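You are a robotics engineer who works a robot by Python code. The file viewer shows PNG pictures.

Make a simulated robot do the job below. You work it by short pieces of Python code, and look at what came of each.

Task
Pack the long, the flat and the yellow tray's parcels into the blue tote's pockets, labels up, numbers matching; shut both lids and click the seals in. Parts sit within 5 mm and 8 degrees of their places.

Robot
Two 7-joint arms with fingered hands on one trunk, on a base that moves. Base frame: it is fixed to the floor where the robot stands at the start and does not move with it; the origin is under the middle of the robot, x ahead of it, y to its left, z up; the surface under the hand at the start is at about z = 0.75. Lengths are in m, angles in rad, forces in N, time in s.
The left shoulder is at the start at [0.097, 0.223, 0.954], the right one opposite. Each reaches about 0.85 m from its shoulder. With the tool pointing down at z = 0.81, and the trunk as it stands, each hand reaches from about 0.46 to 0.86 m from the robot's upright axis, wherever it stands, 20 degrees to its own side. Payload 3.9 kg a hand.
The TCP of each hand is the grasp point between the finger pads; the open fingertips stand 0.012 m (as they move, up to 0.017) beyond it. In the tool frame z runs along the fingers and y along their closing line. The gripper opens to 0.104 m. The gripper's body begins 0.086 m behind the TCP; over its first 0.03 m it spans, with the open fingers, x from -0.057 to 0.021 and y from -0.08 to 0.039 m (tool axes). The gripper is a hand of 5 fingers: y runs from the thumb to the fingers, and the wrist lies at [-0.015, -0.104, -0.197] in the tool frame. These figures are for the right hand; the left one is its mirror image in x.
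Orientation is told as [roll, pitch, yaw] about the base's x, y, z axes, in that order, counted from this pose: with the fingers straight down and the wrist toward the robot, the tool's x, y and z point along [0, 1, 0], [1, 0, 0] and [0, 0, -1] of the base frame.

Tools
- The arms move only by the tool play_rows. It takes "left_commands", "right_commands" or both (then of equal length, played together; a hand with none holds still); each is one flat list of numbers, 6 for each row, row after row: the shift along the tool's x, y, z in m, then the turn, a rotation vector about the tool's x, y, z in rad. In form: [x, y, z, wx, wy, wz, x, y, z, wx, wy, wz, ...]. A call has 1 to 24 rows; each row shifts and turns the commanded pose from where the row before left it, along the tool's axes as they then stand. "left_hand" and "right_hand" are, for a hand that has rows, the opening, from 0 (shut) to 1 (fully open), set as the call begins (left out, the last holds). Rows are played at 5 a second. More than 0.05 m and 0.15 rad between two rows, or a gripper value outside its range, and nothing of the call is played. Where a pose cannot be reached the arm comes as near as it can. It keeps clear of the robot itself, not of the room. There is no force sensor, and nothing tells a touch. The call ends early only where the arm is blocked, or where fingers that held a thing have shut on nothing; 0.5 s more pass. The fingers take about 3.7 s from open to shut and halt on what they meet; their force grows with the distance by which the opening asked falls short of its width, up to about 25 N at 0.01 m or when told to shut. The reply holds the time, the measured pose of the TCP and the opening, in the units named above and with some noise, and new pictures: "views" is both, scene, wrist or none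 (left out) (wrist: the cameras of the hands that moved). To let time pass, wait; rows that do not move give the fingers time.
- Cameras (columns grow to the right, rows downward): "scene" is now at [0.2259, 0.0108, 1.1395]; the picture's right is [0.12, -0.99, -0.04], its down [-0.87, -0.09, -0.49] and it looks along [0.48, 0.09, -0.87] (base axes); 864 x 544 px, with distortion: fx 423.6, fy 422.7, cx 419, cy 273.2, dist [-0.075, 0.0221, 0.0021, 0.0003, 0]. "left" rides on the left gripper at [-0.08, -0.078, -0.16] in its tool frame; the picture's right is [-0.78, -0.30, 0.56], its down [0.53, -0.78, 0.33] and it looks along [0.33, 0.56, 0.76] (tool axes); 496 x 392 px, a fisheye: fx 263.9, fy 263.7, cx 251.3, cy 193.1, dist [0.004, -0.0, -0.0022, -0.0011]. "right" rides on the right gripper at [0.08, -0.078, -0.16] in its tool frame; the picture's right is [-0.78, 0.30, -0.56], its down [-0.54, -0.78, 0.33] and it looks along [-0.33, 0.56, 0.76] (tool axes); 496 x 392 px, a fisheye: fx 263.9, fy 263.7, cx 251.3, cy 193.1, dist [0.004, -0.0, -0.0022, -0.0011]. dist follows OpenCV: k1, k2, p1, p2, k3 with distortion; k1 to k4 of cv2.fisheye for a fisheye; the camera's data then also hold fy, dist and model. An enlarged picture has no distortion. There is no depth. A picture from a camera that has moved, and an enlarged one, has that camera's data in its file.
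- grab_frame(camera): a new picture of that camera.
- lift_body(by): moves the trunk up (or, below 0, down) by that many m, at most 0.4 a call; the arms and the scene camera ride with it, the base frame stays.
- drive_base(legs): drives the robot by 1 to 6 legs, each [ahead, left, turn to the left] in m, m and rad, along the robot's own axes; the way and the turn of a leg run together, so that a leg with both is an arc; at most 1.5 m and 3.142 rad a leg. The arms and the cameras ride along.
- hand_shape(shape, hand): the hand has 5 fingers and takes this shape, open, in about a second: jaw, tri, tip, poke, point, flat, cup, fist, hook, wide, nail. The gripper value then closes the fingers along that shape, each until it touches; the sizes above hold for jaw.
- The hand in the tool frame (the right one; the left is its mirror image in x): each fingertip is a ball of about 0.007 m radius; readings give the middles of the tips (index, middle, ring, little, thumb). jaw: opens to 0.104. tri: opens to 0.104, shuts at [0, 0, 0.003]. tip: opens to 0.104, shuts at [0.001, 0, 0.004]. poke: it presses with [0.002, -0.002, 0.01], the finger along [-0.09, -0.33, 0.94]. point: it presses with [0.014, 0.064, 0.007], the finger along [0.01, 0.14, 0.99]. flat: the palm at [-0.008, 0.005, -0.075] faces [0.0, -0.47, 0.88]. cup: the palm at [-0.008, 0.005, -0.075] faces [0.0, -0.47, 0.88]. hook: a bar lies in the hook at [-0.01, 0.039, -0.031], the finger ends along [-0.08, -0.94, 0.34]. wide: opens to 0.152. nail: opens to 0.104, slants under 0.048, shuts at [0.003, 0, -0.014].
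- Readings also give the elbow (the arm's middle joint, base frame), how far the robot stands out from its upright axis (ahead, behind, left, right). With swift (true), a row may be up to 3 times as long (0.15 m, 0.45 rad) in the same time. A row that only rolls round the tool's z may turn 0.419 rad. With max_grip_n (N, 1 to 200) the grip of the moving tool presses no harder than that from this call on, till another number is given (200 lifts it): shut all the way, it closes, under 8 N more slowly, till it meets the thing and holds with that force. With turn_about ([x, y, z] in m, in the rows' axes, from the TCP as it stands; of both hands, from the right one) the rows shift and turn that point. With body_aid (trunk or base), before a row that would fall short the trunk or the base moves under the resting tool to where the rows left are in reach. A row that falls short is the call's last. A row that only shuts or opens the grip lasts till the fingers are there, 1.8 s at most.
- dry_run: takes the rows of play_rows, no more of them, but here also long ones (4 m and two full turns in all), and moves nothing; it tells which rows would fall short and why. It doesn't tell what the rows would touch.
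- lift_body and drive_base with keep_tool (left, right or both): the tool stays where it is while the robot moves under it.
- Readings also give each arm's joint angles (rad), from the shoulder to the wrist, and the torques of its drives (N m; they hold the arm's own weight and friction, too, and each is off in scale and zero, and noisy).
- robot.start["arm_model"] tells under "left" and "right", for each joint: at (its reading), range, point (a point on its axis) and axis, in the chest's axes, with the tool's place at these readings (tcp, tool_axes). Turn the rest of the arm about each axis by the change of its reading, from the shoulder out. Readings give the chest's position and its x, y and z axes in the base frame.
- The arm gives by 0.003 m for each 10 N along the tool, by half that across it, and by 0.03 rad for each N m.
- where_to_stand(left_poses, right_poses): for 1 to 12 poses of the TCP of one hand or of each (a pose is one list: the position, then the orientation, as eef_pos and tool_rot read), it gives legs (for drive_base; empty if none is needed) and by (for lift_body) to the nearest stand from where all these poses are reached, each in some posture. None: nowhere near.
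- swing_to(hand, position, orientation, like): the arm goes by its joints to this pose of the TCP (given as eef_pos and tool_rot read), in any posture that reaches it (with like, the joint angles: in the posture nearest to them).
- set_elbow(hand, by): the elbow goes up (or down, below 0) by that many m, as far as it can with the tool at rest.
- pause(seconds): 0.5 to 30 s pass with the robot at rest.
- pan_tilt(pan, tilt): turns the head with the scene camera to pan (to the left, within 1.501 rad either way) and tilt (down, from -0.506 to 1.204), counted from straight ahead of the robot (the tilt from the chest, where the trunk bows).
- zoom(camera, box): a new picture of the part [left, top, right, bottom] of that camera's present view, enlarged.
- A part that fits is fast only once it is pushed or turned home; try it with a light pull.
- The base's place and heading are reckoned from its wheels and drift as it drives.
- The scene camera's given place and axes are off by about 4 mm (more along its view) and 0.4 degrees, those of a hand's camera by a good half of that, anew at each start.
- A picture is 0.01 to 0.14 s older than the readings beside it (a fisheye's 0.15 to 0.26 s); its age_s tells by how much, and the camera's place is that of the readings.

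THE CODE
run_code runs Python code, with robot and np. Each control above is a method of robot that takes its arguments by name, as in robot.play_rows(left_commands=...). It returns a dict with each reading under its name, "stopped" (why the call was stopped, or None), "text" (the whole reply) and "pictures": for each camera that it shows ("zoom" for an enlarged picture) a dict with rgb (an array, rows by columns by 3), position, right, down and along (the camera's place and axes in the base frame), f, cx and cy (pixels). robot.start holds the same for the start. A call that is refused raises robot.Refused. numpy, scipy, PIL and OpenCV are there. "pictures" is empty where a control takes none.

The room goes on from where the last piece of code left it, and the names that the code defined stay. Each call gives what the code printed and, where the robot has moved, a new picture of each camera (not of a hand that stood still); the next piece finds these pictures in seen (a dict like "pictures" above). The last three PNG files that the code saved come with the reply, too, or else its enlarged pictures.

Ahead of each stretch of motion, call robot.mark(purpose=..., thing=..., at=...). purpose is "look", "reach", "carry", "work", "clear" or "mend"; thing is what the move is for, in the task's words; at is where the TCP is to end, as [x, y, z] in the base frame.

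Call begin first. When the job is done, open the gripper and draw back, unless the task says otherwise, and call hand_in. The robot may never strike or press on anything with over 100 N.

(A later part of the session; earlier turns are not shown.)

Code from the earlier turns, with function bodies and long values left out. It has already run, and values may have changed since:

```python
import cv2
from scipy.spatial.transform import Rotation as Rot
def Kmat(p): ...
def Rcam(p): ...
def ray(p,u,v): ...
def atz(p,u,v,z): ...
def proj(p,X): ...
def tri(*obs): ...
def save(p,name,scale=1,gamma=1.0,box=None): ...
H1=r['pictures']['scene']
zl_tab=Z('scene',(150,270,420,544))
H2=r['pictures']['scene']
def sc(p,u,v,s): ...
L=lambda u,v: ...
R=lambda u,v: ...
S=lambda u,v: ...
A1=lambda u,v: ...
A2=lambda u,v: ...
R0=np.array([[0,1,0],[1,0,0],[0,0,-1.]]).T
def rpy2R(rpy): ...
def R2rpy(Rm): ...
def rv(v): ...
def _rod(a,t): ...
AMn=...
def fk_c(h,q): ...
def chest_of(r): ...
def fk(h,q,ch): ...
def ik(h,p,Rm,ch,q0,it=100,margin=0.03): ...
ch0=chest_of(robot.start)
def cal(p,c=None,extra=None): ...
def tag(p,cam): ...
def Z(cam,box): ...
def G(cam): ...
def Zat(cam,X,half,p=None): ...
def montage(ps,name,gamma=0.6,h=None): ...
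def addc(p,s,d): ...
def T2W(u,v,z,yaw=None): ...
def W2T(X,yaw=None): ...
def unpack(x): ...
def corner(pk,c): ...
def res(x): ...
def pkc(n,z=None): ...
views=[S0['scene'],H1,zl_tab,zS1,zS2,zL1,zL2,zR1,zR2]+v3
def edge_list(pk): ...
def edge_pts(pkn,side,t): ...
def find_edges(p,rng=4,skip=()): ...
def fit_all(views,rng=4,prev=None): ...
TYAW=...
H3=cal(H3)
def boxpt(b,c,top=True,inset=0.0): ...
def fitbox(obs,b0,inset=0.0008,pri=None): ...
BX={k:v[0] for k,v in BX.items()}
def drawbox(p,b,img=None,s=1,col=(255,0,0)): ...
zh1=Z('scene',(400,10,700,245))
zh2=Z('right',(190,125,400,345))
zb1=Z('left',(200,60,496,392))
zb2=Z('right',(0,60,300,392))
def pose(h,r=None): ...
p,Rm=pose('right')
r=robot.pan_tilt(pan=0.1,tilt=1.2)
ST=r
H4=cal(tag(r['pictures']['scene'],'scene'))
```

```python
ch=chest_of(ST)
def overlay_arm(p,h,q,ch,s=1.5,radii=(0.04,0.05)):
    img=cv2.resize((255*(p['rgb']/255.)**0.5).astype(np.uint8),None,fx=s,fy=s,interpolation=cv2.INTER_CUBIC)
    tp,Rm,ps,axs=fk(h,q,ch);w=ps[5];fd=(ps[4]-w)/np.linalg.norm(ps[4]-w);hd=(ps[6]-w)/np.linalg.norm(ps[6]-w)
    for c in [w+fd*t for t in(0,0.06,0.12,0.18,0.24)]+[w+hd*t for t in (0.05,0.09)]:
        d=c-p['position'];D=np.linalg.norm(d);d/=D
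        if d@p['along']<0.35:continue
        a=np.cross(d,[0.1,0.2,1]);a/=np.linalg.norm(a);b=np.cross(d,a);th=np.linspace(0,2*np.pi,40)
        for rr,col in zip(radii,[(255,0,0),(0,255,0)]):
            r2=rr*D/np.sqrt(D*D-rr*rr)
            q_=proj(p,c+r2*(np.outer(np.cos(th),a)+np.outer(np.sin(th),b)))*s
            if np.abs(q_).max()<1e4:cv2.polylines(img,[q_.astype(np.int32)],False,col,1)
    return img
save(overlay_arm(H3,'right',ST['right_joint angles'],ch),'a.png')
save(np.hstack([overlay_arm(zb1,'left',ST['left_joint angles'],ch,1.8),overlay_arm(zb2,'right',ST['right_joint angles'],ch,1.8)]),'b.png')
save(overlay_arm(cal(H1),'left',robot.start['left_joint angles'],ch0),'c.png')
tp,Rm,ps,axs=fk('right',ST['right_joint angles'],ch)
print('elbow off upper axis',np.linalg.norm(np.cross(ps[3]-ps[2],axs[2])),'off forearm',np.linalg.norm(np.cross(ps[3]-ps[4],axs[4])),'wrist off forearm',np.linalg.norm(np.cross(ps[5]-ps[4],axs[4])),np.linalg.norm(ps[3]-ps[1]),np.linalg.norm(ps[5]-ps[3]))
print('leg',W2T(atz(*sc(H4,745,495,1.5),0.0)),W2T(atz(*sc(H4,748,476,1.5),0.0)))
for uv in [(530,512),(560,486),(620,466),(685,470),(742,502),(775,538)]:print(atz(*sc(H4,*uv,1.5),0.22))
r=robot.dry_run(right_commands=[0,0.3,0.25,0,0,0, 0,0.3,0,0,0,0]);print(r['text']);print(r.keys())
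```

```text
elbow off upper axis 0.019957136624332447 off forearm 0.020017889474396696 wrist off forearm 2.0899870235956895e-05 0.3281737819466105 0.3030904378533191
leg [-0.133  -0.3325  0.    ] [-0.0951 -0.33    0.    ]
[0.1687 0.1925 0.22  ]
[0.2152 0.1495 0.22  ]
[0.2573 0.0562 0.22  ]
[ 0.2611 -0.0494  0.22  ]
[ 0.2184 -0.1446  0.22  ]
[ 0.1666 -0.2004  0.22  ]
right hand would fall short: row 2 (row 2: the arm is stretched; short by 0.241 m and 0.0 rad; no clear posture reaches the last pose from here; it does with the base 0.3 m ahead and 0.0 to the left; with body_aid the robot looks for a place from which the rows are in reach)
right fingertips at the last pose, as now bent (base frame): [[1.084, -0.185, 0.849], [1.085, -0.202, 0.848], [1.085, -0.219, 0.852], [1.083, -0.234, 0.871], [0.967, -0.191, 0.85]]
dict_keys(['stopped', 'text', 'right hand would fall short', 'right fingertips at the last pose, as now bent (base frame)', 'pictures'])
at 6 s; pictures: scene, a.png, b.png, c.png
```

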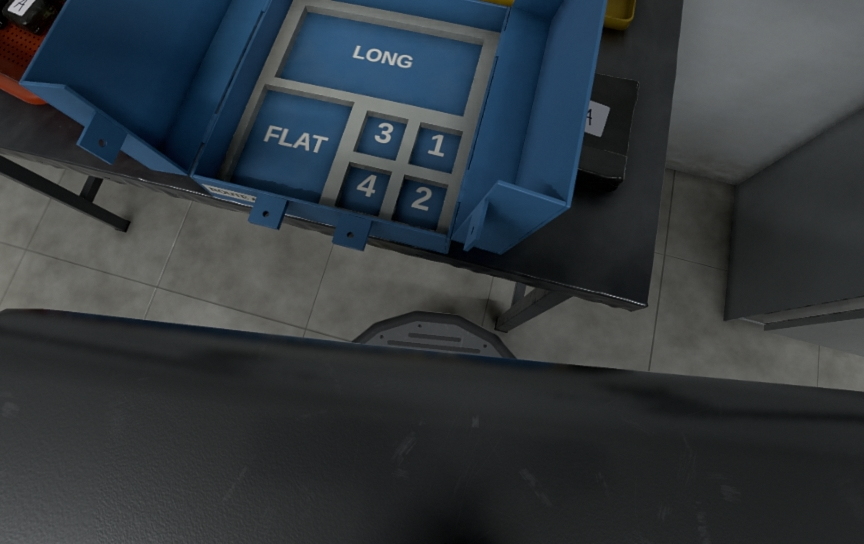

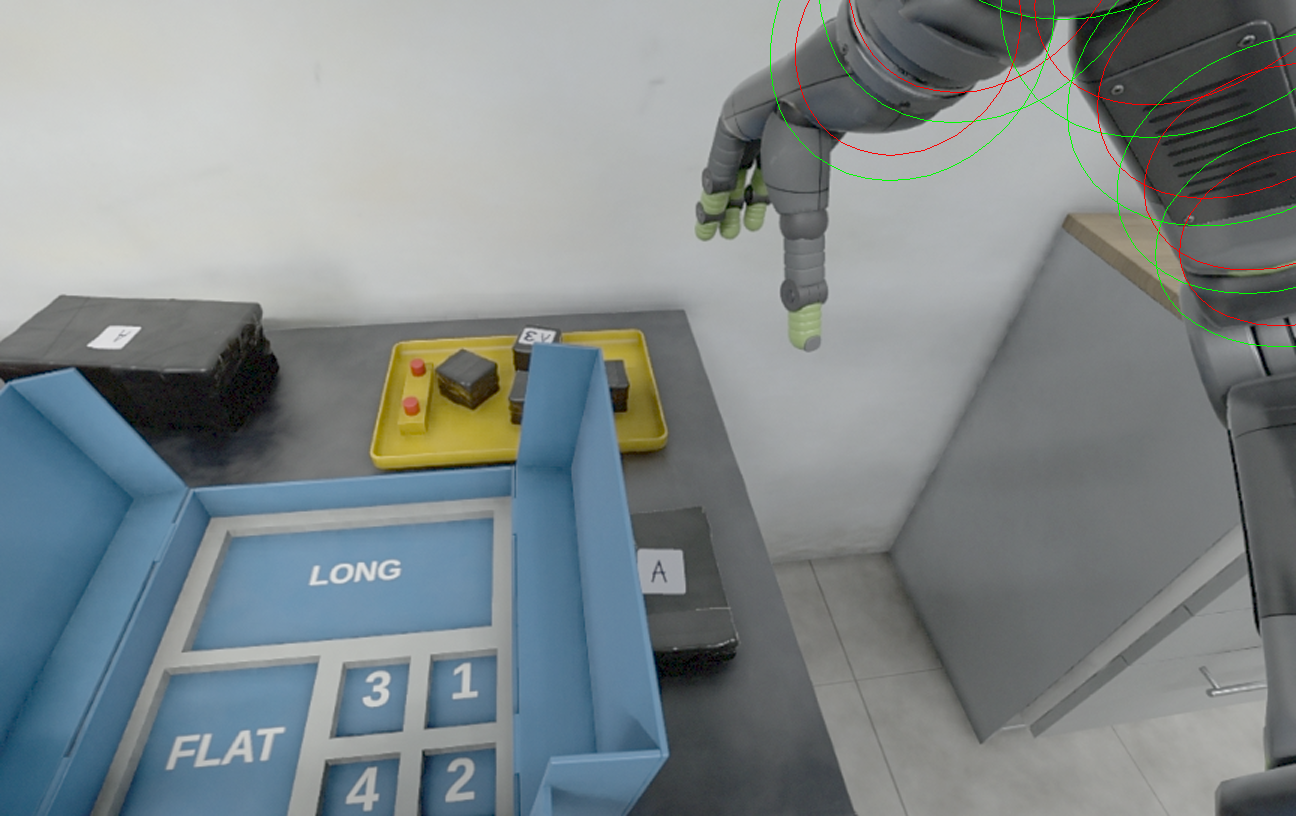

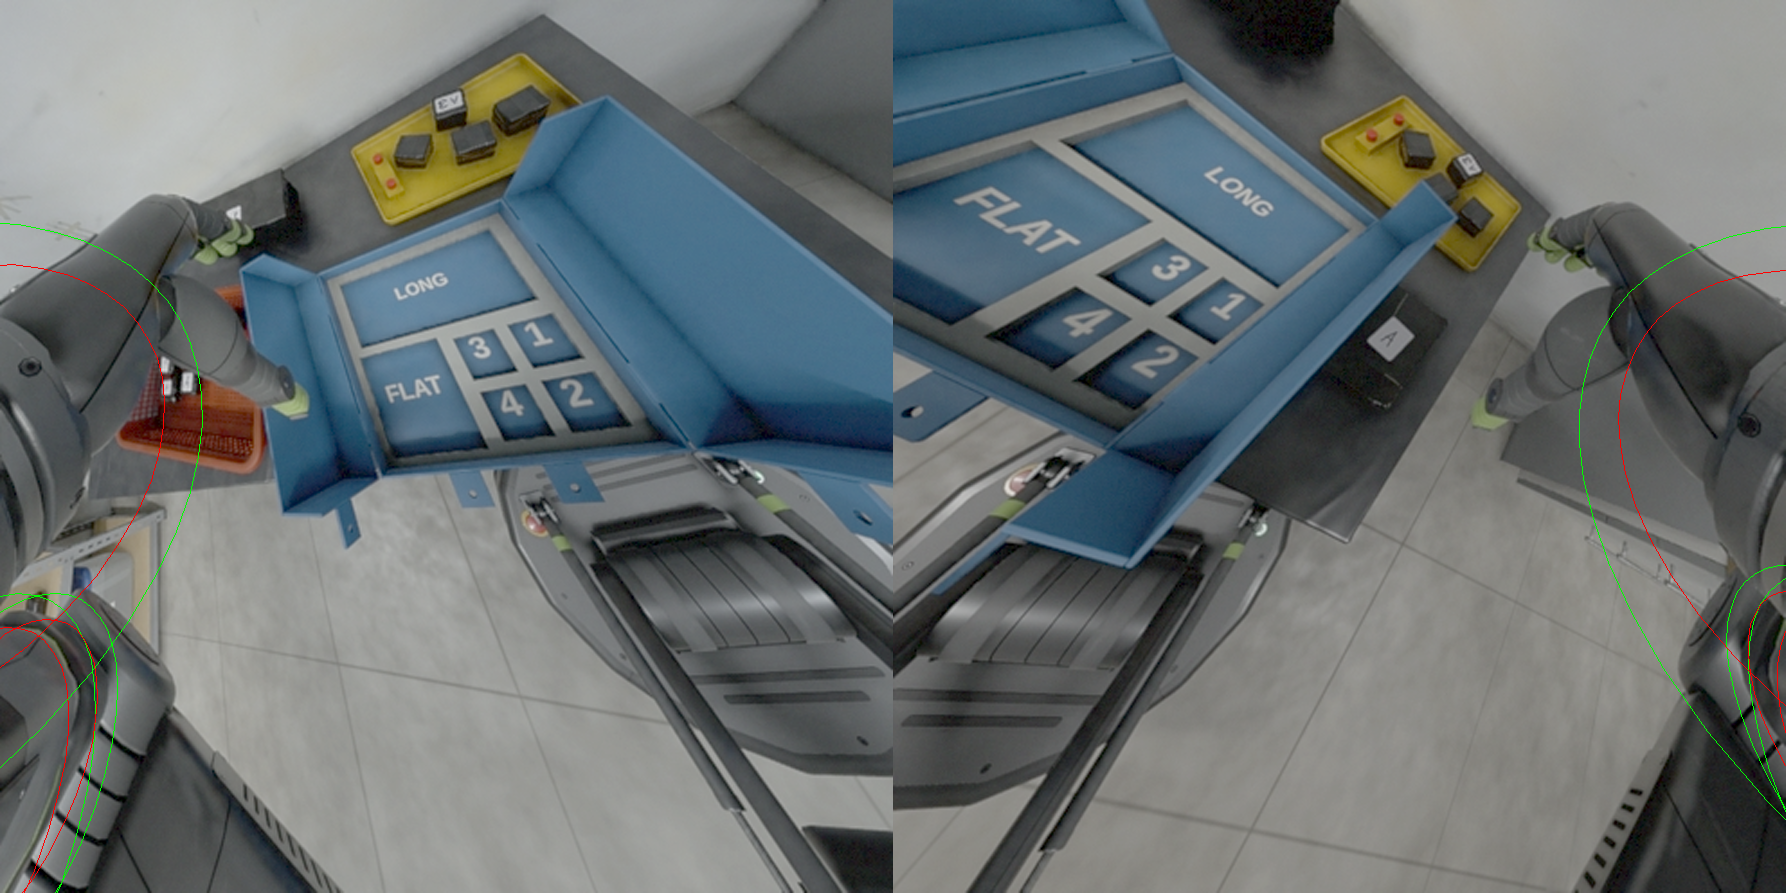

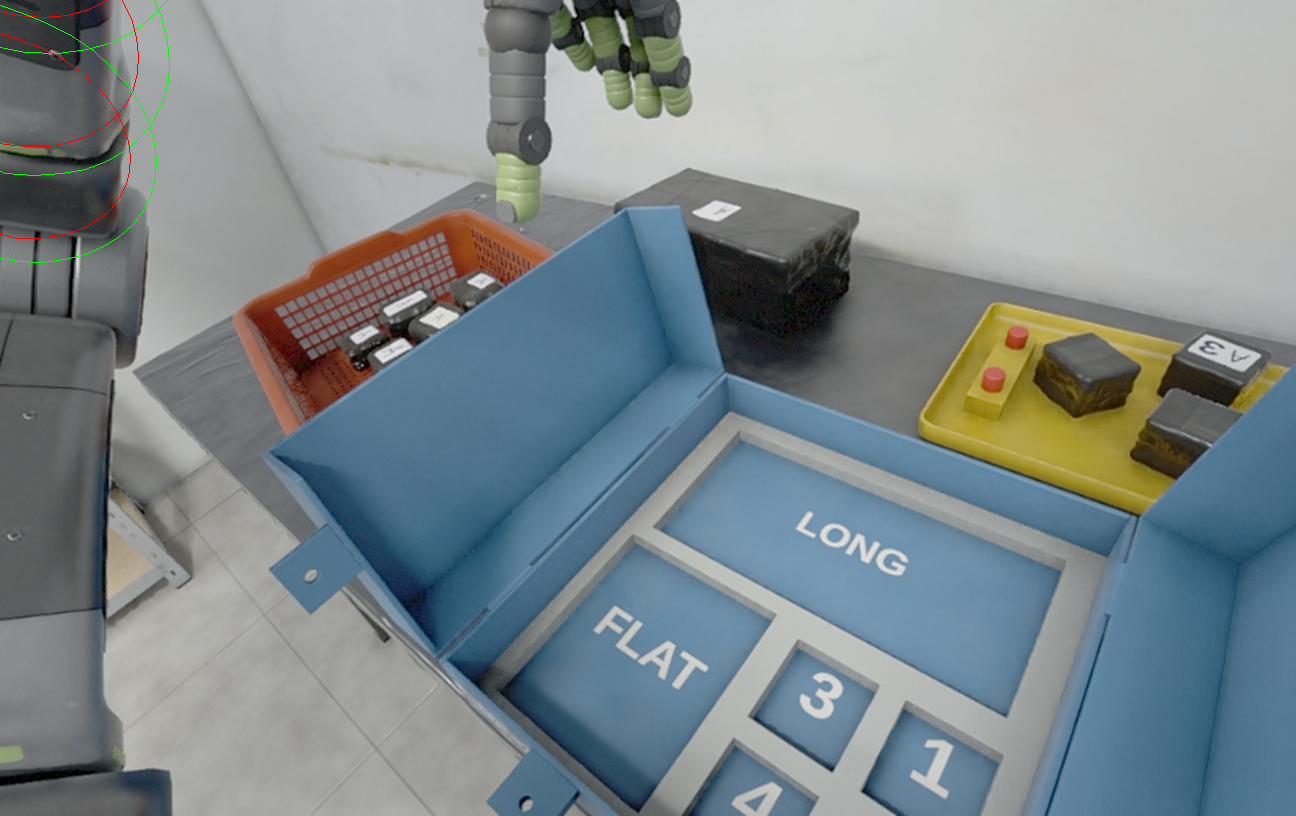

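```python
def Rz(a): return _rod(np.array([0,0,1.]),a)
def Rx(a): return _rod(np.array([1.,0,0]),a)
def Ry(a): return _rod(np.array([0,1.,0]),a)
D=np.radians
# everything is planned in the tote's frame T
def toT(p,Rm): return W2T(p),Rz(-TYAW)@Rm
def toW(p,Rm): return T2W(*p),Rz(TYAW)@Rm
def chT(r=None): return toT(*chest_of(r or ST))
def poseT(h,r=None): return toT(*pose(h,r))
def chest_at(u,v,hd,lift=0.0):
    x=0.0131-0.487*lift;pit=max(0,0.1418-1.72*lift)
    return np.array([u,v,0])+Rz(hd)@np.array([x,0,1.0774+1.1*lift]),Rz(hd)@Ry(pit)
def abox(lo,hi): lo=np.array(lo,float);hi=np.array(hi,float);return ((lo+hi)/2,np.eye(3),(hi-lo)/2)
def pbox(b): return (W2T([b[0],b[1],(b[5]+b[6])/2]),Rz(b[2]-TYAW),np.array([b[3],b[4],b[6]-b[5]])/2)
VC=-0.001
def lid_boxes(sgn,ang):
    hv=np.array([0,VC+sgn*0.156,0.812]);Rm=Rx(-sgn*ang);out={}
    for n,lo,hi in [('top',(-.163,-.155,.053),(.163,0,.057)),('back',(-.163,-.004,0),(.163,0,.057)),('near',(-.163,-.155,0),(-.159,0,.057)),('far',(.159,-.155,0),(.163,0,.057)),('tab',(-.208,-.127,0),(-.16,-.085,.004))]:
        c,_,hs=abox(lo,hi);c[1]*=sgn;out[('L' if sgn>0 else 'R')+'lid_'+n]=(hv+Rm@c,Rm,hs)
    return out
OB={'table':abox((-.162,-.4,.70),(.505,.953,.75)),'wall':abox((.52,-2,0),(.7,2,3)),'insert':abox((-.16,-.155,.75),(.16,.153,.768)),
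'wN':abox((-.163,-.157,.75),(-.159,.155,.812)),'wF':abox((.158,-.157,.75),(.162,.155,.812)),'wL':abox((-.162,.151,.75),(.162,.155,.812)),'wR':abox((-.162,-.157,.75),(.162,-.153,.812)),
'tabL':abox((-.208,.028,.808),(-.16,.07,.812)),'tabR':abox((-.208,-.072,.808),(-.16,-.03,.812)),
'trayN':abox((.217,-.323,.75),(.225,.002,.776)),'trayF':abox((.419,-.323,.75),(.427,.002,.776)),'trayL':abox((.217,-.005,.75),(.427,.003,.776)),'trayR':abox((.217,-.325,.75),(.427,-.317,.776)),'trayfloor':abox((.217,-.323,.75),(.427,.002,.754)),
'holder':abox((.266,-.051,.75),(.377,-.023,.776)),'seal1':abox((.2775,-.0457,.776),(.2945,-.0287,.793)),'seal2':abox((.3485,-.0457,.776),(.3655,-.0287,.793)),'basket':abox((-.16,.30,.75),(.25,.65,.88))}
OB.update(lid_boxes(1,D(100)));OB.update(lid_boxes(-1,D(100)))
for k in BX:OB['p'+k]=pbox(BX[k])
def sdist(P_,box):
    c,Rm,hs=box;q=np.abs((P_-c)@Rm)-hs
    return np.linalg.norm(np.maximum(q,0),axis=1)+np.minimum(q.max(1),0)
def seg(a,b,r0,r1=None,step=0.006):
    a=np.array(a,float);b=np.array(b,float);n=max(2,int(np.linalg.norm(b-a)/step)+1);return np.c_[np.linspace(a,b,n),np.linspace(r0,r1 or r0,n)]
def chain(base,tip,ls,out,ratio=0.7):
    base=np.array(base,float);tip=np.array(tip,float);d=tip-base;L_=np.linalg.norm(d);e=d/L_;o=np.array(out,float);o-=e*(o@e);o/=np.linalg.norm(o)
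    ks=np.linspace(0,1.8,91);zs=ls[0]+ls[1]*np.exp(-1j*ks)+ls[2]*np.exp(-1j*ks*(1+ratio));i=np.argmin(abs(abs(zs)-L_));k=ks[i];f=L_/zs[i]
    c=np.cumsum([0,ls[0],ls[1]*np.exp(-1j*k),ls[2]*np.exp(-1j*k*(1+ratio))])*f
    return [base+e*z.real+o*z.imag for z in c]
_hc={}
def hand_model(h,w=0.104,shape='jaw'):
    key=(h,round(w,4),shape)
    if key in _hc:return _hc[key]
    y=w/2+0.007;dz=-0.017*w/0.152 if shape=='wide' else 0
    tips=[(.006,y,.0035+dz),(-.0115,y,.004+dz),(-.028,y+.001,dz),(-.043,y,-.012-.067*min(w,.104)+dz)]
    mcp=[(.011,.019,-.075),(-.010,.018,-.075),(-.028,.017,-.077),(-.044,.011,-.083)]
    parts={}
    for i,n in enumerate(['index','middle','ring','little']):
        t=tips[i]
        if (shape=='tri' and i>=2) or (shape=='tip' and i>=1): t=CURL[i]
        c=chain(mcp[i],t,np.array([.046,.0252,.0165])*(0.92 if i==3 else 1),(0,1,0.3))
        parts[n]=np.vstack([seg(c[0],c[1],.011,.009),seg(c[1],c[2],.009,.008),seg(c[2],c[3],.0075,.007,.003)])
    c=chain((0,-.027,-.10),(0,-y-.001,.0025+dz),[.052,.035,.0215],(0,-1,0),1.0)
    parts['thumb']=np.vstack([seg(c[0],c[1],.017,.012),seg(c[1],c[2],.011,.010),seg(c[2],c[3],.009,.008,.003)])
    parts['palm']=np.vstack([seg(mcp[i],(-.015+(mcp[i][0]+.015)*.7,-.045,-.12),.013,.018,.012) for i in range(4)])
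    parts['neck']=seg((-.015,-.055,-.132),(-.015,-.104,-.197),.036,.045,.015)
    parts['cam']=np.vstack([seg((.02,-.075,-.158),(.08,-.078,-.16),.015,.015,.015),[[.085,-.086,-.171,.028]]])
    if h=='left':
        for v in parts.values():v[:,0]*=-1
    _hc[key]=parts;return parts
CURL={1:(-.011,-.005,-.045),2:(-.028,-.005,-.048),3:(-.043,-.008,-.055)}
def hand_sph(h,p,Rm,w=0.104,shape='jaw'):
    return {k:np.c_[v[:,:3]@Rm.T+p,v[:,3]] for k,v in hand_model(h,w,shape).items()}
def arm_sph(h,q,ch):
    tp,Rm,ps,axs=fk(h,q,ch);w=ps[5];fd=(ps[4]-w)/np.linalg.norm(ps[4]-w);ud=(ps[2]-ps[1])/np.linalg.norm(ps[2]-ps[1])
    return {'fore':seg(w,w+fd*0.29,.055,.052,.02),'elbow':np.array([np.r_[ps[3],.062]]),'upper':seg(ps[1],ps[1]+ud*0.32,.065,.058,.025)}
def clear_list(parts,skip=(),ob=None):
    ob=ob or OB;ks=list(parts);A=np.vstack([parts[k] for k in ks]);idx=np.concatenate([[i]*len(parts[k]) for i,k in enumerate(ks)]);out=[]
    for n,b in ob.items():
        if n in skip:continue
        d=sdist(A[:,:3],b)-A[:,3];j=d.argmin();out.append((round(float(d[j]),4),ks[idx[j]],n))
    return sorted(out)
def ori(yaw,tilt=0,pitch=0):
    # yaw about z; pitch tips the fingers toward the finger side; tilt turns about the closing line (deg)
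    return Rz(D(yaw))@Ry(-D(pitch))@Rx(D(tilt))@R0
def swivel(h,q,ch):
    _,_,ps,_=fk(h,q,ch);a=ps[5]-ps[1];a/=np.linalg.norm(a);e=ps[3]-ps[1];e-=a*(e@a)
    dn=np.array([0,0,-1.]);dn-=a*(dn@a);dn/=np.linalg.norm(dn);out=np.cross(a,dn)*(1 if h=='left' else -1)
    return np.degrees(np.arctan2(e@out,e@dn))
def ik_sw(h,p,Rm,ch,sw,flip=False):
    # closed-form-ish IK at a given elbow swivel (0 down, 90 out, 180 up); returns q or None
    m=AMn[h];sg=1 if h=='left' else -1
    S_=ch[0]+ch[1]@m['pt'][1];Wt=(m['pt'][5]-m['tcp'])@m['R'];W=p+Rm@Wt;d=np.linalg.norm(W-S_)
    tb=_TB[h]
    if d>tb[1].max() or d<tb[1].min():return None
    q4=np.interp(-d,-tb[1],tb[0])
    R4=_rod(m['ax'][3],q4-m['at'][3]);W0=R4@(m['pt'][5]-m['pt'][3])+m['pt'][3]-m['pt'][1];E0=m['pt'][3]-m['pt'][1]
    def fr(a,e):
        a=a/np.linalg.norm(a);e=e-a*(e@a);e/=np.linalg.norm(e);return np.array([a,e,np.cross(a,e)]).T
    a=(W-S_)/d;dn=np.array([0,0,-1.]);dn-=a*(dn@a);dn/=np.linalg.norm(dn);e=np.cos(D(sw))*dn+np.sin(D(sw))*np.cross(a,dn)*sg
    R123=ch[1].T@fr(a,e)@fr(W0,E0).T
    def dec(Rt,i0):
        a1,a2,a3=m['ax'][i0:i0+3];v=Rt@a3;sols=[]
        A_=a1@(a3-a2*(a2@a3));B_=a1@np.cross(a2,a3);C_=a1@v-(a1@a2)*(a2@a3);r_=np.hypot(A_,B_)
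        for s_ in(1,-1):
            t2=np.arctan2(B_,A_)+s_*np.arccos(np.clip(C_/r_,-1,1));u=_rod(a2,t2)@a3
            t1=np.arctan2(a1@np.cross(u,v),u@v-(a1@u)*(a1@v))
            t3=Rot.from_matrix((_rod(a1,t1)@_rod(a2,t2)).T@Rt).as_rotvec()@a3
            qq=np.array([t1,t2,t3])+m['at'][i0:i0+3];mid=m['rng'][i0:i0+3].mean(1);qq=(qq-mid+np.pi)%(2*np.pi)-np.pi+mid;sols.append(qq)
        return sols
    s1=min(dec(R123,0),key=lambda s:s[1] if s[1]>-1.6 else 9)
    s2=sorted(dec((R123@R4).T@ch[1].T@Rm@m['R'].T,4),key=lambda s:s[1])[1 if flip else 0]
    return np.r_[s1,q4,s2]
_TB={}
for h in AMn:
    m=AMn[h];qs=np.linspace(0.2,2.513,200);_TB[h]=(qs,np.array([np.linalg.norm(_rod(m['ax'][3],t-m['at'][3])@(m['pt'][5]-m['pt'][3])+m['pt'][3]-m['pt'][1]) for t in qs]))
def jmargin(h,q): r=AMn[h]['rng'];return float(np.minimum(q-r[:,0],r[:,1]-q).min())
print(_TB['left'][1][[0,20,40,60,-1]],_TB['left'][0][[0,20,40,60,-1]])
for h in('left','right'):
    q=np.array(ST[h+'_joint angles']);c=chT();sw=swivel(h,q,c);p,Rm,_,_=fk(h,q,c);print(h,sw,q,ik_sw(h,p,Rm,c,sw),poseT(h)[0])
def scan(h,p,Rm,ch,w=0.07,shape='jaw',skip=(),sws=(30,50,70,90,110,130,150),pr=True):
    p=np.array(p,float);hc=clear_list(hand_sph(h,p,Rm,w,shape),skip)[:3];out=[]
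    for sw in sws:
        q=ik_sw(h,p,Rm,ch,sw)
        if q is None: out.append('unreach');break
        out.append('%d:j%.2f c%.3f'%(sw,jmargin(h,q),clear_list(arm_sph(h,q,ch),skip)[0][0]))
    print('  hand',hc,'\n  q4 %.2f'%(q[3] if q is not None else -1),' | '.join(out))
for base in [(-0.35,-0.05,0),(-0.35,-0.1,0),(-0.35,0.05,0)]:
    c=chest_at(*base);print(base)
    print('long pick');scan('left',(0.377,0.27,0.822),ori(-10),c,0.14,'wide',['plong'])
    print('long place');scan('left',(0.081,-0.015,0.825),ori(0),c,0.14,'wide',['plong'])
    print('flat pick');scan('right',(0.03,-0.32,0.762),ori(90),c,0.14,'wide',['pflat'])
    print('flat place');scan('right',(-0.085,0.075,0.765),ori(90),c,0.121,'wide',['pflat'])
```

```text
[0.6308 0.6239 0.6086 0.5851 0.2341] [0.2    0.4325 0.6649 0.8974 2.513 ]
left 64.18994848763383 [ 2.051  0.757 -0.949  1.784  1.426 -2.007  0.925] [ 2.051  0.757 -0.949  1.784  1.426 -2.007  0.925] [0.0016 0.0907 1.1774]
right 65.34269527639916 [ 1.843  0.792 -0.869  2.082  1.396 -2.007  1.126] [ 1.843  0.792 -0.869  2.082  1.396 -2.007  1.126] [ 0.0365 -0.3136  1.1008]
(-0.35, -0.05, 0)
long pick
  hand [(0.0404, 'thumb', 'basket'), (0.0527, 'little', 'wall'), (0.0767, 'middle', 'table')] 
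  q4 0.82 30:j0.79 c-0.027 | 50:j0.79 c0.001 | 70:j0.79 c0.025 | 90:j0.79 c0.046 | 110:j0.61 c0.064 | 130:j0.21 c0.071 | 150:j-0.15 c0.072
long place
  hand [(0.0177, 'middle', 'wF'), (0.0617, 'middle', 'insert'), (0.0776, 'middle', 'trayL')] 
  q4 2.17 30:j-0.04 c-0.060 | 50:j0.04 c-0.058 | 70:j0.19 c-0.046 | 90:j0.34 c0.029 | 110:j0.34 c0.077 | 130:j0.32 c0.097 | 150:j0.11 c0.098
flat pick
  hand [(0.0167, 'middle', 'table'), (0.0234, 'little', 'Rlid_back'), (0.0234, 'little', 'Rlid_top')] 
  q4 1.93 30:j0.05 c0.027 | 50:j0.34 c0.104 | 70:j0.59 c0.114 | 90:j0.59 c0.118 | 110:j0.30 c0.118 | 130:j-0.25 c0.118 | 150:j-0.52 c0.118
flat place
  hand [(-0.0005, 'middle', 'insert'), (0.0005, 'ring', 'wL'), (0.0085, 'little', 'Llid_back')] 
  q4 2.09 30:j0.43 c-0.049 | 50:j0.43 c-0.049 | 70:j0.43 c-0.049 | 90:j0.43 c-0.014 | 110:j0.43 c0.050 | 130:j0.33 c0.096 | 150:j0.14 c0.109
(-0.35, -0.1, 0)
long pick
  hand [(0.0404, 'thumb', 'basket'), (0.0527, 'little', 'wall'), (0.0767, 'middle', 'table')] 
  q4 0.69 30:j0.66 c-0.043 | 50:j0.66 c-0.014 | 70:j0.66 c0.015 | 90:j0.66 c0.038 | 110:j0.62 c0.054 | 130:j0.22 c0.061 | 150:j-0.14 c0.064
long place
  hand [(0.0177, 'middle', 'wF'), (0.0617, 'middle', 'insert'), (0.0776, 'middle', 'trayL')] 
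  q4 2.26 30:j-0.02 c-0.063 | 50:j0.08 c-0.061 | 70:j0.24 c-0.048 | 90:j0.26 c0.028 | 110:j0.26 c0.077 | 130:j0.24 c0.102 | 150:j0.01 c0.107
flat pick
  hand [(0.0167, 'middle', 'table'), (0.0234, 'little', 'Rlid_back'), (0.0234, 'little', 'Rlid_top')] 
  q4 1.99 30:j0.11 c0.044 | 50:j0.41 c0.123 | 70:j0.52 c0.130 | 90:j0.52 c0.130 | 110:j0.35 c0.130 | 130:j-0.15 c0.130 | 150:j-0.44 c0.130
flat place
  hand [(-0.0005, 'middle', 'insert'), (0.0005, 'ring', 'wL'), (0.0085, 'little', 'Llid_back')] 
  q4 1.94 30:j0.34 c-0.054 | 50:j0.43 c-0.049 | 70:j0.46 c-0.047 | 90:j0.43 c-0.012 | 110:j0.34 c0.049 | 130:j0.20 c0.098 | 150:j0.03 c0.112
(-0.35, 0.05, 0)
long pick
  hand [(0.0404, 'thumb', 'basket'), (0.0527, 'little', 'wall'), (0.0767, 'middle', 'table')] 
  q4 0.94 30:j0.67 c-0.012 | 50:j0.79 c0.019 | 70:j0.87 c0.060 | 90:j0.90 c0.074 | 110:j0.61 c0.079 | 130:j0.23 c0.082 | 150:j-0.11 c0.082
long place
  hand [(0.0177, 'middle', 'wF'), (0.0617, 'middle', 'insert'), (0.0776, 'middle', 'trayL')] 
  q4 1.93 30:j-0.03 c-0.053 | 50:j0.02 c-0.046 | 70:j0.16 c-0.040 | 90:j0.35 c0.030 | 110:j0.48 c0.085 | 130:j0.36 c0.104 | 150:j0.19 c0.115
flat pick
  hand [(0.0167, 'middle', 'table'), (0.0234, 'little', 'Rlid_back'), (0.0234, 'little', 'Rlid_top')] 
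  q4 1.72 30:j-0.07 c0.024 | 50:j0.21 c0.065 | 70:j0.48 c0.084 | 90:j0.74 c0.095 | 110:j0.22 c0.098 | 130:j-0.40 c0.098 | 150:j-0.50 c0.098
flat place
  hand [(-0.0005, 'middle', 'insert'), (0.0005, 'ring', 'wL'), (0.0085, 'little', 'Llid_back')] 
  q4 2.31 30:j0.20 c-0.054 | 50:j0.20 c-0.047 | 70:j0.20 c-0.054 | 90:j0.20 c-0.019 | 110:j0.20 c0.045 | 130:j0.20 c0.086 | 150:j0.01 c0.098
at 6 s; pictures: none, as the robot has not moved
```

```python
def swrange(h,p,Rm,ch,skip=(),cmin=0.02,jmin=0.1):
    ok=[]
    for sw in range(30,160,10):
        q=ik_sw(h,np.array(p,float),Rm,ch,sw)
        if q is None:return None,-1
        if jmargin(h,q)>jmin and clear_list(arm_sph(h,q,ch),skip)[0][0]>cmin:ok.append(sw)
    return ((min(ok),max(ok)) if ok else None),round(float(q[3]),2)
cands=[(-0.335,-0.09,0,0),(-0.335,-0.09,0.15,0),(-0.32,-0.08,0,0.05),(-0.31,-0.07,0,0.083)]
for k in ['D','C','3','B']:
    c0=OB['p'+k][0];y0=np.degrees(BX[k][2]-TYAW)
    for h in('right','left'):
      for yaw in [y0+90*i for i in range(-2,3) if (-50<(y0+90*i)*(1 if h=='right' else -1)<135)]:
        for tilt in(-30,-15,0,15,30):
            Rm=ori(yaw,tilt);p=np.array([c0[0],c0[1],0.786])
            hc=clear_list(hand_sph(h,p,Rm,0.068,'tri'),['p'+k,'plong'])[0]
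            rs=[swrange(h,p,Rm,chest_at(*b),['plong']) for b in cands]
            if any(r[0] for r in rs):print(k,h,'yaw %.0f tilt %d'%(yaw,tilt),hc,rs)
print('place')
for n in '3142':
    c0=W2T(pkc(n))
    for h,yaws in(('right',(0,90)),('left',(0,-90))):
      for yaw in yaws:
        for tilt in(-15,0,15):
            Rm=ori(yaw,tilt);p=np.array([c0[0],c0[1],0.786])
            print(n,h,yaw,tilt,clear_list(hand_sph(h,p,Rm,0.06,'tri'))[0],[swrange(h,p,Rm,chest_at(*b)) for b in cands])
```

```text
0, 140), 1.27), (None, 0.92), ((130, 130), 0.8)]
C right yaw 77 tilt -15 (-0.028, 'cam', 'Rlid_top') [((60, 130), 1.25), ((60, 130), 1.44), ((70, 130), 1.12), ((80, 120), 1.0)]
C right yaw 77 tilt 0 (-0.0019, 'thumb', 'pD') [((30, 120), 0.92), ((30, 120), 1.16), ((30, 120), 0.74), ((40, 120), 0.53)]
C right yaw 77 tilt 15 (-0.0034, 'thumb', 'pD') [(None, -1), ((30, 120), 0.76), (None, -1), (None, -1)]
C left yaw -103 tilt 15 (-0.0006, 'middle', 'pD') [((30, 120), 0.63), (None, -1), (None, -1), (None, -1)]
C left yaw -103 tilt 30 (0.0006, 'middle', 'pD') [((90, 120), 1.04), ((90, 120), 0.77), ((30, 120), 0.84), ((30, 110), 0.62)]
C left yaw -13 tilt -30 (-0.0043, 'little', 'pB') [((100, 140), 1.15), ((100, 140), 0.91), ((80, 130), 0.96), ((30, 130), 0.77)]
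C left yaw -13 tilt -15 (0.0071, 'index', 'p3') [((90, 140), 1.13), ((90, 140), 0.89), ((30, 140), 0.95), ((30, 130), 0.77)]
3 right yaw -18 tilt -15 (-0.0006, 'index', 'trayF') [(None, 0.38), ((120, 140), 0.83), (None, -1), (None, -1)]
3 right yaw -18 tilt 0 (-0.001, 'middle', 'trayF') [((120, 140), 0.79), ((110, 130), 1.07), ((130, 130), 0.59), (None, 0.33)]
3 right yaw -18 tilt 15 (-0.0038, 'middle', 'trayF') [((130, 140), 0.99), ((110, 130), 1.22), ((130, 130), 0.83), (None, 0.67)]
3 right yaw -18 tilt 30 (-0.0062, 'middle', 'trayF') [((120, 120), 1.1), ((70, 130), 1.31), (None, 0.93), (None, 0.77)]
3 right yaw 72 tilt -30 (0.0061, 'middle', 'trayF') [((70, 130), 0.98), ((50, 130), 1.21), ((90, 130), 0.8), ((100, 120), 0.62)]
3 right yaw 72 tilt -15 (0.0031, 'middle', 'trayF') [((50, 120), 0.57), ((30, 130), 0.91), (None, -1), (None, -1)]
3 right yaw 72 tilt 0 (0.0008, 'middle', 'trayF') [(None, -1), ((30, 120), 0.23), (None, -1), (None, -1)]
B right yaw -40 tilt -15 (0.0113, 'middle', 'p3') [(None, -1), ((100, 140), 0.45), (None, -1), (None, -1)]
B right yaw -40 tilt 0 (0.0085, 'middle', 'p3') [((120, 140), 0.66), ((120, 140), 0.98), ((90, 130), 0.44), (None, -1)]
B right yaw -40 tilt 15 (0.0065, 'middle', 'p3') [((140, 140), 1.05), ((140, 140), 1.27), ((140, 140), 0.92), ((130, 130), 0.81)]
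B right yaw 50 tilt 0 (0.0036, 'index', 'seal2') [((120, 130), 0.83), ((100, 130), 1.1), ((120, 130), 0.64), ((120, 130), 0.42)]
B right yaw 50 tilt 15 (0.0057, 'index', 'holder') [(None, 0.39), ((80, 120), 0.83), (None, -1), (None, -1)]
B left yaw -40 tilt -15 (0.0123, 'thumb', 'seal1') [((90, 120), 0.67), (None, -1), ((30, 120), 0.23), (None, -1)]
B left yaw -40 tilt 0 (0.0109, 'index', 'p3') [((90, 140), 0.91), ((70, 140), 0.55), ((30, 130), 0.69), ((30, 130), 0.41)]
B left yaw -40 tilt 15 (0.0079, 'index', 'p3') [((90, 140), 1.05), ((80, 140), 0.78), ((30, 140), 0.87), ((30, 130), 0.67)]
B left yaw -40 tilt 30 (-0.0144, 'cam', 'Rlid_far') [((90, 140), 1.13), ((90, 140), 0.89), ((50, 130), 0.94), ((30, 130), 0.75)]
place
3 right 0 -15 (0.0061, 'index', 'insert') [((100, 120), 2.07), ((110, 130), 2.15), ((100, 110), 2.01), ((90, 110), 1.96)]
3 right 0 0 (0.007, 'middle', 'insert') [((100, 130), 2.24), ((100, 140), 2.32), ((100, 130), 2.17), ((90, 130), 2.12)]
3 right 0 15 (0.0042, 'middle', 'insert') [((110, 130), 2.37), (None, 2.45), ((110, 120), 2.29), ((110, 120), 2.22)]
3 right 90 -15 (0.0061, 'index', 'insert') [((120, 150), 2.32), (None, 2.43), ((120, 130), 2.23), ((120, 120), 2.16)]
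3 right 90 0 (0.007, 'middle', 'insert') [((120, 140), 2.18), ((120, 130), 2.29), ((120, 130), 2.09), ((120, 130), 2.02)]
3 right 90 15 (0.0042, 'middle', 'insert') [((130, 130), 2.01), ((130, 130), 2.13), ((130, 130), 1.92), ((130, 130), 1.84)]
3 left 0 -15 (0.0042, 'middle', 'insert') [(None, -1), (None, -1), (None, 2.46), ((100, 110), 2.34)]
3 left 0 0 (0.007, 'middle', 'insert') [(None, -1), (None, 2.44), ((90, 130), 2.39), ((90, 120), 2.28)]
3 left 0 15 (0.0061, 'index', 'insert') [((110, 140), 2.39), ((100, 140), 2.31), ((100, 140), 2.26), ((90, 130), 2.15)]
3 left -90 -15 (0.0042, 'middle', 'insert') [((110, 130), 2.14), ((110, 130), 2.02), ((100, 130), 2.02), ((100, 130), 1.92)]
3 left -90 0 (0.007, 'middle', 'insert') [((110, 120), 2.33), ((110, 130), 2.21), ((100, 120), 2.21), ((100, 120), 2.11)]
3 left -90 15 (0.0061, 'index', 'insert') [(None, 2.49), ((110, 130), 2.38), ((100, 120), 2.36), ((100, 120), 2.25)]
1 right 0 -15 (0.0061, 'index', 'insert') [((110, 140), 2.29), ((110, 140), 2.38), ((100, 130), 2.22), ((100, 130), 2.16)]
1 right 0 0 (0.0046, 'little', 'Rlid_back') [(None, 2.44), (None, -1), (None, 2.36), (None, 2.29)]
1 right 0 15 (-0.0212, 'neck', 'Rlid_near') [(None, -1), (None, -1), (None, 2.44), (None, 2.35)]
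1 right 90 -15 (-0.0298, 'cam', 'Rlid_near') [(None, 2.45), (None, -1), (None, 2.34), (None, 2.26)]
1 right 90 0 (-0.0116, 'thumb', 'wR') [(None, 2.29), (None, 2.41), (None, 2.19), (None, 2.11)]
1 right 90 15 (-0.0159, 'neck', 'Rlid_top') [(None, 2.11), (None, 2.23), (None, 2.01), (None, 1.93)]
1 left 0 -15 (0.0042, 'middle', 'insert') [(None, 2.46), ((100, 140), 2.38), ((90, 120), 2.32), ((90, 120), 2.21)]
1 left 0 0 (0.007, 'middle', 'insert') [((90, 140), 2.34), ((90, 130), 2.26), ((90, 130), 2.21), ((80, 130), 2.1)]
1 left 0 15 (-0.0287, 'cam', 'Rlid_top') [(None, 2.18), (None, 2.11), (None, 2.06), (None, 1.95)]
1 left -90 -15 (-0.0081, 'index', 'wR') [((100, 130), 2.06), ((100, 130), 1.94), ((100, 130), 1.94), ((90, 130), 1.84)]
1 left -90 0 (-0.0081, 'index', 'wR') [((100, 140), 2.24), ((100, 140), 2.12), ((100, 130), 2.12), ((90, 130), 2.02)]
1 left -90 15 (-0.0081, 'index', 'wR') [((100, 140), 2.39), ((100, 150), 2.28), ((100, 130), 2.26), ((90, 130), 2.15)]
4 right 0 -15 (-0.01, 'thumb', 'wN') [(None, 2.16), (None, 2.21), (None, 2.11), (None, 2.06)]
4 right 0 0 (-0.01, 'thumb', 'wN') [((100, 100), 2.34), ((110, 110), 2.39), ((100, 100), 2.28), ((90, 110), 2.22)]
4 right 0 15 (-0.01, 'thumb', 'wN') [(None, 2.48), (None, -1), (None, 2.4), (None, 2.33)]
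4 right 90 -15 (0.0022, 'neck', 'Rlid_near') [(None, 2.5), (None, -1), (None, 2.41), (None, 2.33)]
4 right 90 0 (0.007, 'middle', 'insert') [((120, 150), 2.39), (None, 2.49), ((120, 130), 2.3), ((110, 120), 2.23)]
4 right 90 15 (0.0042, 'middle', 'insert') [((130, 140), 2.24), ((130, 130), 2.35), ((130, 130), 2.15), ((120, 130), 2.08)]
4 left 0 -15 (-0.01, 'thumb', 'wN') [(None, -1), (None, -1), (None, -1), (None, 2.47)]
4 left 0 0 (-0.01, 'thumb', 'wN') [(None, -1), (None, -1), (None, 2.51), ((90, 120), 2.39)]
4 left 0 15 (-0.0136, 'cam', 'Rlid_tab') [(None, 2.51), (None, 2.45), ((110, 110), 2.37), ((100, 110), 2.26)]
4 left -90 -15 (0.0042, 'middle', 'insert') [((110, 120), 2.4), ((110, 130), 2.29), ((110, 120), 2.27), ((100, 120), 2.16)]
4 left -90 0 (0.007, 'middle', 'insert') [(None, -1), (None, 2.46), (None, 2.43), ((100, 120), 2.32)]
4 left -90 15 (0.0061, 'index', 'insert') [(None, -1), (None, -1), (None, -1), (None, 2.44)]
2 right 0 -15 (-0.0101, 'thumb', 'wN') [((110, 110), 2.4), (None, 2.45), ((110, 110), 2.33), ((100, 110), 2.27)]
2 right 0 0 (-0.0101, 'thumb', 'wN') [(None, -1), (None, -1), (None, 2.48), (None, 2.41)]
2 right 0 15 (-0.0258, 'neck', 'Rlid_tab') [(None, -1), (None, -1), (None, -1), (None, 2.48)]
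2 right 90 -15 (-0.0278, 'neck', 'Rlid_near') [(None, -1), (None, -1), (None, -1), (None, 2.44)]
2 right 90 0 (-0.0163, 'cam', 'Rlid_near') [(None, -1), (None, -1), (None, 2.42), (None, 2.33)]
2 right 90 15 (-0.0159, 'neck', 'Rlid_top') [(None, 2.36), (None, 2.47), (None, 2.26), (None, 2.17)]
2 left 0 -15 (-0.0101, 'thumb', 'wN') [(None, -1), (None, -1), (None, 2.44), ((80, 100), 2.32)]
2 left 0 0 (-0.0101, 'thumb', 'wN') [(None, 2.45), ((100, 110), 2.39), ((100, 110), 2.32), ((90, 110), 2.21)]
2 left 0 15 (-0.0136, 'cam', 'Rlid_tab') [(None, 2.28), (None, 2.23), (None, 2.16), (None, 2.05)]
2 left -90 -15 (-0.0081, 'index', 'wR') [((100, 130), 2.31), ((100, 140), 2.2), ((100, 130), 2.18), ((90, 130), 2.07)]
2 left -90 0 (-0.0081, 'index', 'wR') [(None, 2.46), ((100, 150), 2.36), ((100, 130), 2.33), ((90, 120), 2.22)]
2 left -90 15 (-0.0081, 'index', 'wR') [(None, -1), (None, 2.49), (None, 2.44), ((90, 120), 2.32)]
at 6 s; pictures: none, as the robot has not moved
```

```python
def row(a,b): return np.r_[a[1].T@(b[0]-a[0]),Rot.from_matrix(a[1].T@b[1]).as_rotvec()]
def dry(h,ways,start=None):
    cur=start or pose(h);rows=[]
    for w in ways:rows+=list(row(cur,w));cur=w
    return robot.dry_run(**{h+'_commands':[float(x) for x in rows]})['text']
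for z,y in [(0.80,0),(0.88,0),(0.95,0),(0.95,-0.12),(0.88,-0.12)]:
    Rm=ori(165,0,35)
    print(z,y,dry('right',[(np.array([0.42,-0.1,z+0.1]),ori(90)),(np.array([0.33,y,z]),Rm),(np.array([0.0,y,z]),Rm)]))
```

```text
0.8 0 right hand would fall short: row 3 (row 3: the arm would meet the robot's body; short by 0.089 m and 0.0 rad; no clear posture reaches the last pose from here; it does with the base -0.1 m ahead and 0.0 to the left; with body_aid the robot looks for a place from which the rows are in reach)
right fingertips at the last pose, as now bent (base frame): [[-0.049, 0.007, 0.832], [-0.046, 0.024, 0.832], [-0.04, 0.04, 0.835], [-0.024, 0.051, 0.85], [0.045, -0.012, 0.766]]
0.88 0 right hand would fall short: row 3 (row 3: the arm would meet the robot's body; short by 0.152 m and 0.0 rad; no clear posture reaches the last pose from here; it does with the base -0.1 m ahead and 0.0 to the left and the trunk moved by 0.15; with body_aid the robot looks for a place from which the rows are in reach)
right fingertips at the last pose, as now bent (base frame): [[-0.049, 0.007, 0.912], [-0.046, 0.024, 0.912], [-0.04, 0.04, 0.915], [-0.024, 0.051, 0.93], [0.045, -0.012, 0.846]]
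0.95 0 right hand would fall short: row 3 (row 3: the arm would meet the robot's body; short by 0.161 m and 0.0 rad; no clear posture reaches the last pose from here; it does with the base -0.1 m ahead and 0.0 to the left and the trunk moved by 0.15; with body_aid the robot looks for a place from which the rows are in reach)
right fingertips at the last pose, as now bent (base frame): [[-0.049, 0.007, 0.982], [-0.046, 0.024, 0.982], [-0.04, 0.04, 0.985], [-0.024, 0.051, 1.0], [0.045, -0.012, 0.916]]
0.95 -0.12 right hand would fall short: row 3 (row 3: the arm would meet the robot's body; short by 0.161 m and 0.0 rad; no clear posture reaches the last pose from here; it does with the base 0.0 m ahead and 0.1 to the left and the trunk moved by 0.15; with body_aid the robot looks for a place from which the rows are in reach)
right fingertips at the last pose, as now bent (base frame): [[-0.049, -0.113, 0.982], [-0.046, -0.096, 0.982], [-0.04, -0.08, 0.985], [-0.024, -0.069, 1.0], [0.045, -0.132, 0.916]]
0.88 -0.12 right hand would fall short: row 3 (row 3: the arm would meet the robot's body; short by 0.152 m and 0.0 rad; no clear posture reaches the last pose from here; it does with the base 0.071 m ahead and 0.071 to the left and the trunk moved by 0.15; with body_aid the robot looks for a place from which the rows are in reach)
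right fingertips at the last pose, as now bent (base frame): [[-0.049, -0.113, 0.912], [-0.046, -0.096, 0.912], [-0.04, -0.08, 0.915], [-0.024, -0.069, 0.93], [0.045, -0.132, 0.846]]
at 6 s; pictures: scene
```

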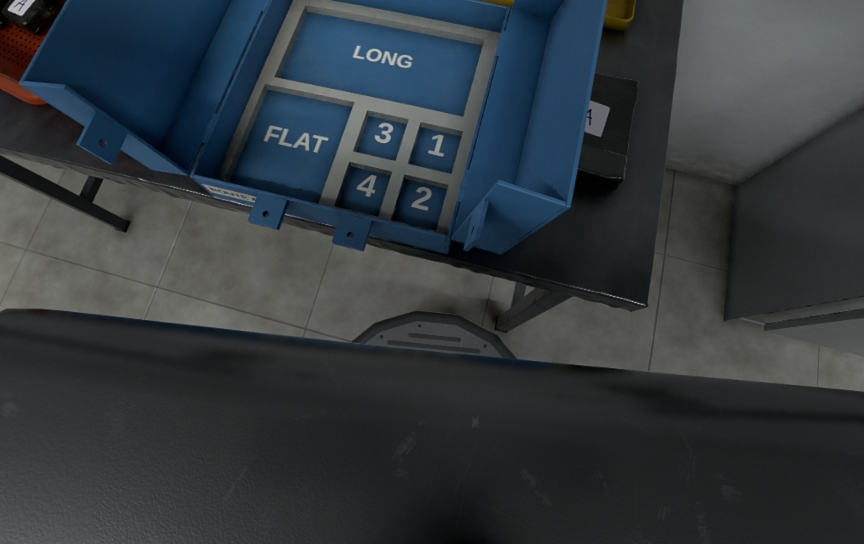

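```python
def chest_at(u,v,hd,lift=0.0):
    pit=max(0,0.1418-1.72*lift)
    return np.array([u,v,0])+Rz(hd)@np.array([-0.027+0.283*np.sin(pit),0,0.797+lift+0.283*np.cos(pit)]),Rz(hd)@Ry(pit)
def body_boxes(ch):
    out={}
    for n,lo,hi in [('chest',(-.12,-.15,-.20),(.108,.15,.065)),('head',(-.08,-.10,.13),(.135,.10,.36))]:
        c,_,hs=abox(lo,hi);out[n]=(ch[0]+ch[1]@c,ch[1],hs)
    return out
def swrange(h,p,Rm,ch,skip=(),cmin=0.02,jmin=0.1):
    ok=[];bb=body_boxes(ch);p=np.array(p,float)
    bc=clear_list(hand_sph(h,p,Rm),ob=bb)[0][0]
    for sw in range(30,160,10):
        q=ik_sw(h,p,Rm,ch,sw)
        if q is None:return '   unreach    '
        A=arm_sph(h,q,ch)
        if jmargin(h,q)>jmin and clear_list(A,skip)[0][0]>cmin and clear_list({'f':A['fore']},ob=bb)[0][0]>0.01:ok.append(sw)
    return ('%3d-%3d'%(min(ok),max(ok)) if ok else '  none ')+' %.2f%s '%(q[3],'B' if bc<0.015 else ' ')
cands=[(-0.335,-0.09,0,0),(-0.335,-0.09,0.15,0),(-0.31,-0.08,0.1,0.085),(-0.29,-0.07,0.1,0.12),(-0.29,-0.07,0.25,0.12),(-0.275,-0.06,0.1,0.19),(-0.275,-0.06,0.3,0.19)]
def pc(k): return OB['p'+k][0]
keys=[('long pick','left',(0.377,0.27,0.822),ori(-10)),('long place','left',(0.081,-0.015,0.825),ori(0)),('flat pick','right',(0.03,-0.32,0.762),ori(90)),('flat place','right',(-0.085,0.075,0.765),ori(90))]
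for k,yaw,tilt in [('D',0,15),('D',90,-10),('C',-13,15),('C',-13,0),('C',77,0),('3',-18,0),('3',72,-25),('B',50,0),('B',-40,0)]:keys.append(('%s %d %d'%(k,yaw,tilt),'right',np.r_[pc(k)[:2],0.786],ori(yaw,tilt)))
for n,h,yaw,tilt,pit in [('3','right',0,0,0),('3','right',90,0,0),('3','right',90,-25,0),('1','left',-90,-10,10),('1','left',0,0,10),('4','left',-90,-10,0),('2','left',-90,-10,10),('2','left',0,0,-10)]:keys.append(('pk%s %s %d %d'%(n,h,yaw,tilt),h,np.r_[W2T(pkc(n))[:2],0.795],ori(yaw,tilt,pit)))
print(cands)
for nm,h,p,Rm in keys:print('%-20s'%nm,'|'.join(swrange(h,p,Rm,chest_at(*b),['plong']) for b in cands))
```

```text
[(-0.335, -0.09, 0, 0), (-0.335, -0.09, 0.15, 0), (-0.31, -0.08, 0.1, 0.085), (-0.29, -0.07, 0.1, 0.12), (-0.29, -0.07, 0.25, 0.12), (-0.275, -0.06, 0.1, 0.19), (-0.275, -0.06, 0.3, 0.19)]
long pick             80-130 0.86  | 80-130 0.50  |   unreach    | 30-140 0.42  |   unreach    |   unreach    |   unreach    
long place            90-140 2.29  | 90-150 2.17  | 80-130 2.06  | 80-130 2.04  | 80-130 1.95  | 70-120 1.91  | 70-120 1.79  
flat pick             40-110 2.03  | 40-100 2.13  | 30-120 1.89  | 30-120 1.86  | 30-120 1.95  | 30-130 1.70  | 30-140 1.80  
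flat place           110-140 2.01  |100-150 2.11  |100-130 1.91  | 90-120 1.90  | 90-120 1.98  | 80-110 1.76  | 80-110 1.85  
D 0 15                30-130 1.41  | 30-120 1.57  | 30-130 1.30  | 30-130 1.32  | 30-130 1.48  | 30-130 1.19  | 30-130 1.39  
D 90 -10              30-120 0.86  | 30-120 1.10  | 30-120 0.71  | 30-120 0.77  | 30-120 1.02  | 30-110 0.57  | 30-120 0.94  
C -13 15               none  1.51  |  none  1.67  |  none  1.42  |  none  1.44  |  none  1.59  |  none  1.33  |  none  1.51  
C -13 0                none  1.41  |  none  1.58  |  none  1.33  |  none  1.37  |  none  1.52  |  none  1.26  |  none  1.46  
C 77 0                30-120 0.93  | 30-120 1.16  | 30-120 0.81  | 30-120 0.87  | 30-120 1.10  | 30-120 0.72  | 30-120 1.04  
3 -18 0              120-140 0.79  |110-130 1.07  |110-130 0.68  | 90-130 0.77  | 90-130 1.03  | 80-130 0.62  | 80-130 0.99  
3 72 -25              60-130 0.88  | 40-130 1.12  | 60-120 0.73  | 60-120 0.80  | 50-130 1.05  | 50-110 0.62  | 50-140 0.98  
B 50 0               120-130 0.83  |100-130 1.10  |100-130 0.72  | 90-130 0.81  | 80-130 1.06  | 80-130 0.66  | 70-130 1.01  
B -40 0              120-140 0.66  |120-140 0.97  | 90-130 0.54  | 90-130 0.67  | 90-130 0.96  | 30-130 0.50  | 80-130 0.92  
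pk3 right 0 0        100-130 2.25  |100-140 2.33  | 90-130 2.16  | 90-120 2.14  | 90-120 2.20  | 80-100 2.00  | 70-100 2.06  
pk3 right 90 0       120-140 2.19  |120-130 2.30  |110-130 2.10  |110-120 2.10  |110-120 2.19  |100-120 1.97  |100-120 2.08  
pk3 right 90 -25       none  2.40  |  none  2.50  |  none  2.28  |  none  2.26  |  none  2.32  |  none  2.10  |  none  2.17  
pk1 left -90 -10     110-120 2.15  |110-140 2.03  |100-130 1.87  | 90-130 1.84  | 90-130 1.74  | 80-120 1.69  | 80-110 1.55  
pk1 left 0 0           none  2.38B |  none  2.31B |  none  2.13B |  none  2.06B |  none  2.01B | 60-100 1.86  | 70- 90 1.81  
pk4 left -90 -10       none  2.47  |110-130 2.36  |100-120 2.20  | 90-120 2.16  | 90-120 2.08  | 80-110 2.00  | 80-120 1.90  
pk2 left -90 -10     110-130 2.40  |110-130 2.29  |100-120 2.11  |100-120 2.07  | 90-120 1.98  | 80-110 1.89  | 80-110 1.79  
pk2 left 0 0           none  2.43B |  none  2.36B |  none  2.22B |  none  2.15B |  none  2.11B |  none  1.97  |  none  1.93
at 6 s; pictures: none, as the robot has not moved
```

```python
views.append(H4)
robot.mark(purpose="reach",thing="long parcel (chest above the open lids)",at=[0.458,0.213,1.297])
r=robot.lift_body(by=0.12);ST=r
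def brief(r=None):
    r=r or ST;c=chT(r)
    if r.get('stopped'):print('STOPPED:',r['stopped'])
    for h in('left','right'):
        p,Rm=poseT(h,r);q=np.array(r[h+'_joint angles'])
        print(h,'T',p,'rpy',np.round(np.degrees(R2rpy(Rm)),1),'w',r[h+'_gripper_width'],r[h+'_shape'],'sw %.0f'%swivel(h,q,c),'q',q)
    print('t',r['clock'],'chestT',c[0],'base',r['robot x, y, heading'])
brief();print(r['chest position'],r['chest axes'],r['stands out'])
for z,y in [(0.72,0),(0.78,0),(0.85,0),(0.9,0),(0.85,-0.12),(0.9,-0.12),(0.94,0)]:
    Rm=ori(165,0,35)
    print(z,y,dry('right',[(np.array([0.42,-0.1,z+0.1]),ori(90)),(np.array([0.25,y,z]),Rm),(np.array([-0.05,y,z]),Rm)])[:130])
```

```text
left T [0.0028 0.0908 1.2975] rpy [0.  0.  9.3] w 0.1038 jaw sw 60 q [ 1.847  0.695 -0.888  1.696  1.299 -2.009  0.84 ]
right T [ 0.0385 -0.3139  1.2206] rpy [0.1 0.3 9.2] w 0.1039 jaw sw 62 q [ 1.642  0.738 -0.834  1.991  1.278 -2.005  1.028]
t 8.1 chestT [-0.4361 -0.1984  1.2001] base [0.0017, 0.0017, -0.005]
[-0.0222, -0.0013, 1.2001] [[0.9997, 0.0, -0.0245], [0.0, 1.0, -0.0001], [0.0245, 0.0001, 0.9997]] [0.534, 0.358, 0.501, 0.51]
0.72 0 right hand would fall short: row 3 (row 3: the arm would meet the robot's body; short by 0.019 m and 0.0 rad; no clear posture rea
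0.78 0 right hand would fall short: row 3 (row 3: the arm would meet the robot's body; short by 0.084 m and 0.0 rad; no clear posture rea
0.85 0 right hand would fall short: row 3 (row 3: the arm would meet the robot's body; short by 0.135 m and 0.0 rad; no clear posture rea
0.9 0 right hand would fall short: row 3 (row 3: the arm would meet the robot's body; short by 0.137 m and 0.0 rad; no clear posture rea
0.85 -0.12 right hand would fall short: row 3 (row 3: the arm would meet the robot's body; short by 0.135 m and 0.0 rad; no clear posture rea
0.9 -0.12 right hand would fall short: row 3 (row 3: the arm would meet the robot's body; short by 0.137 m and 0.0 rad; no clear posture rea
0.94 0 right hand would fall short: row 3 (row 3: the arm would meet the robot's body; short by 0.135 m and 0.0 rad; no clear posture rea
at 8 s; pictures: scene, right, left
```

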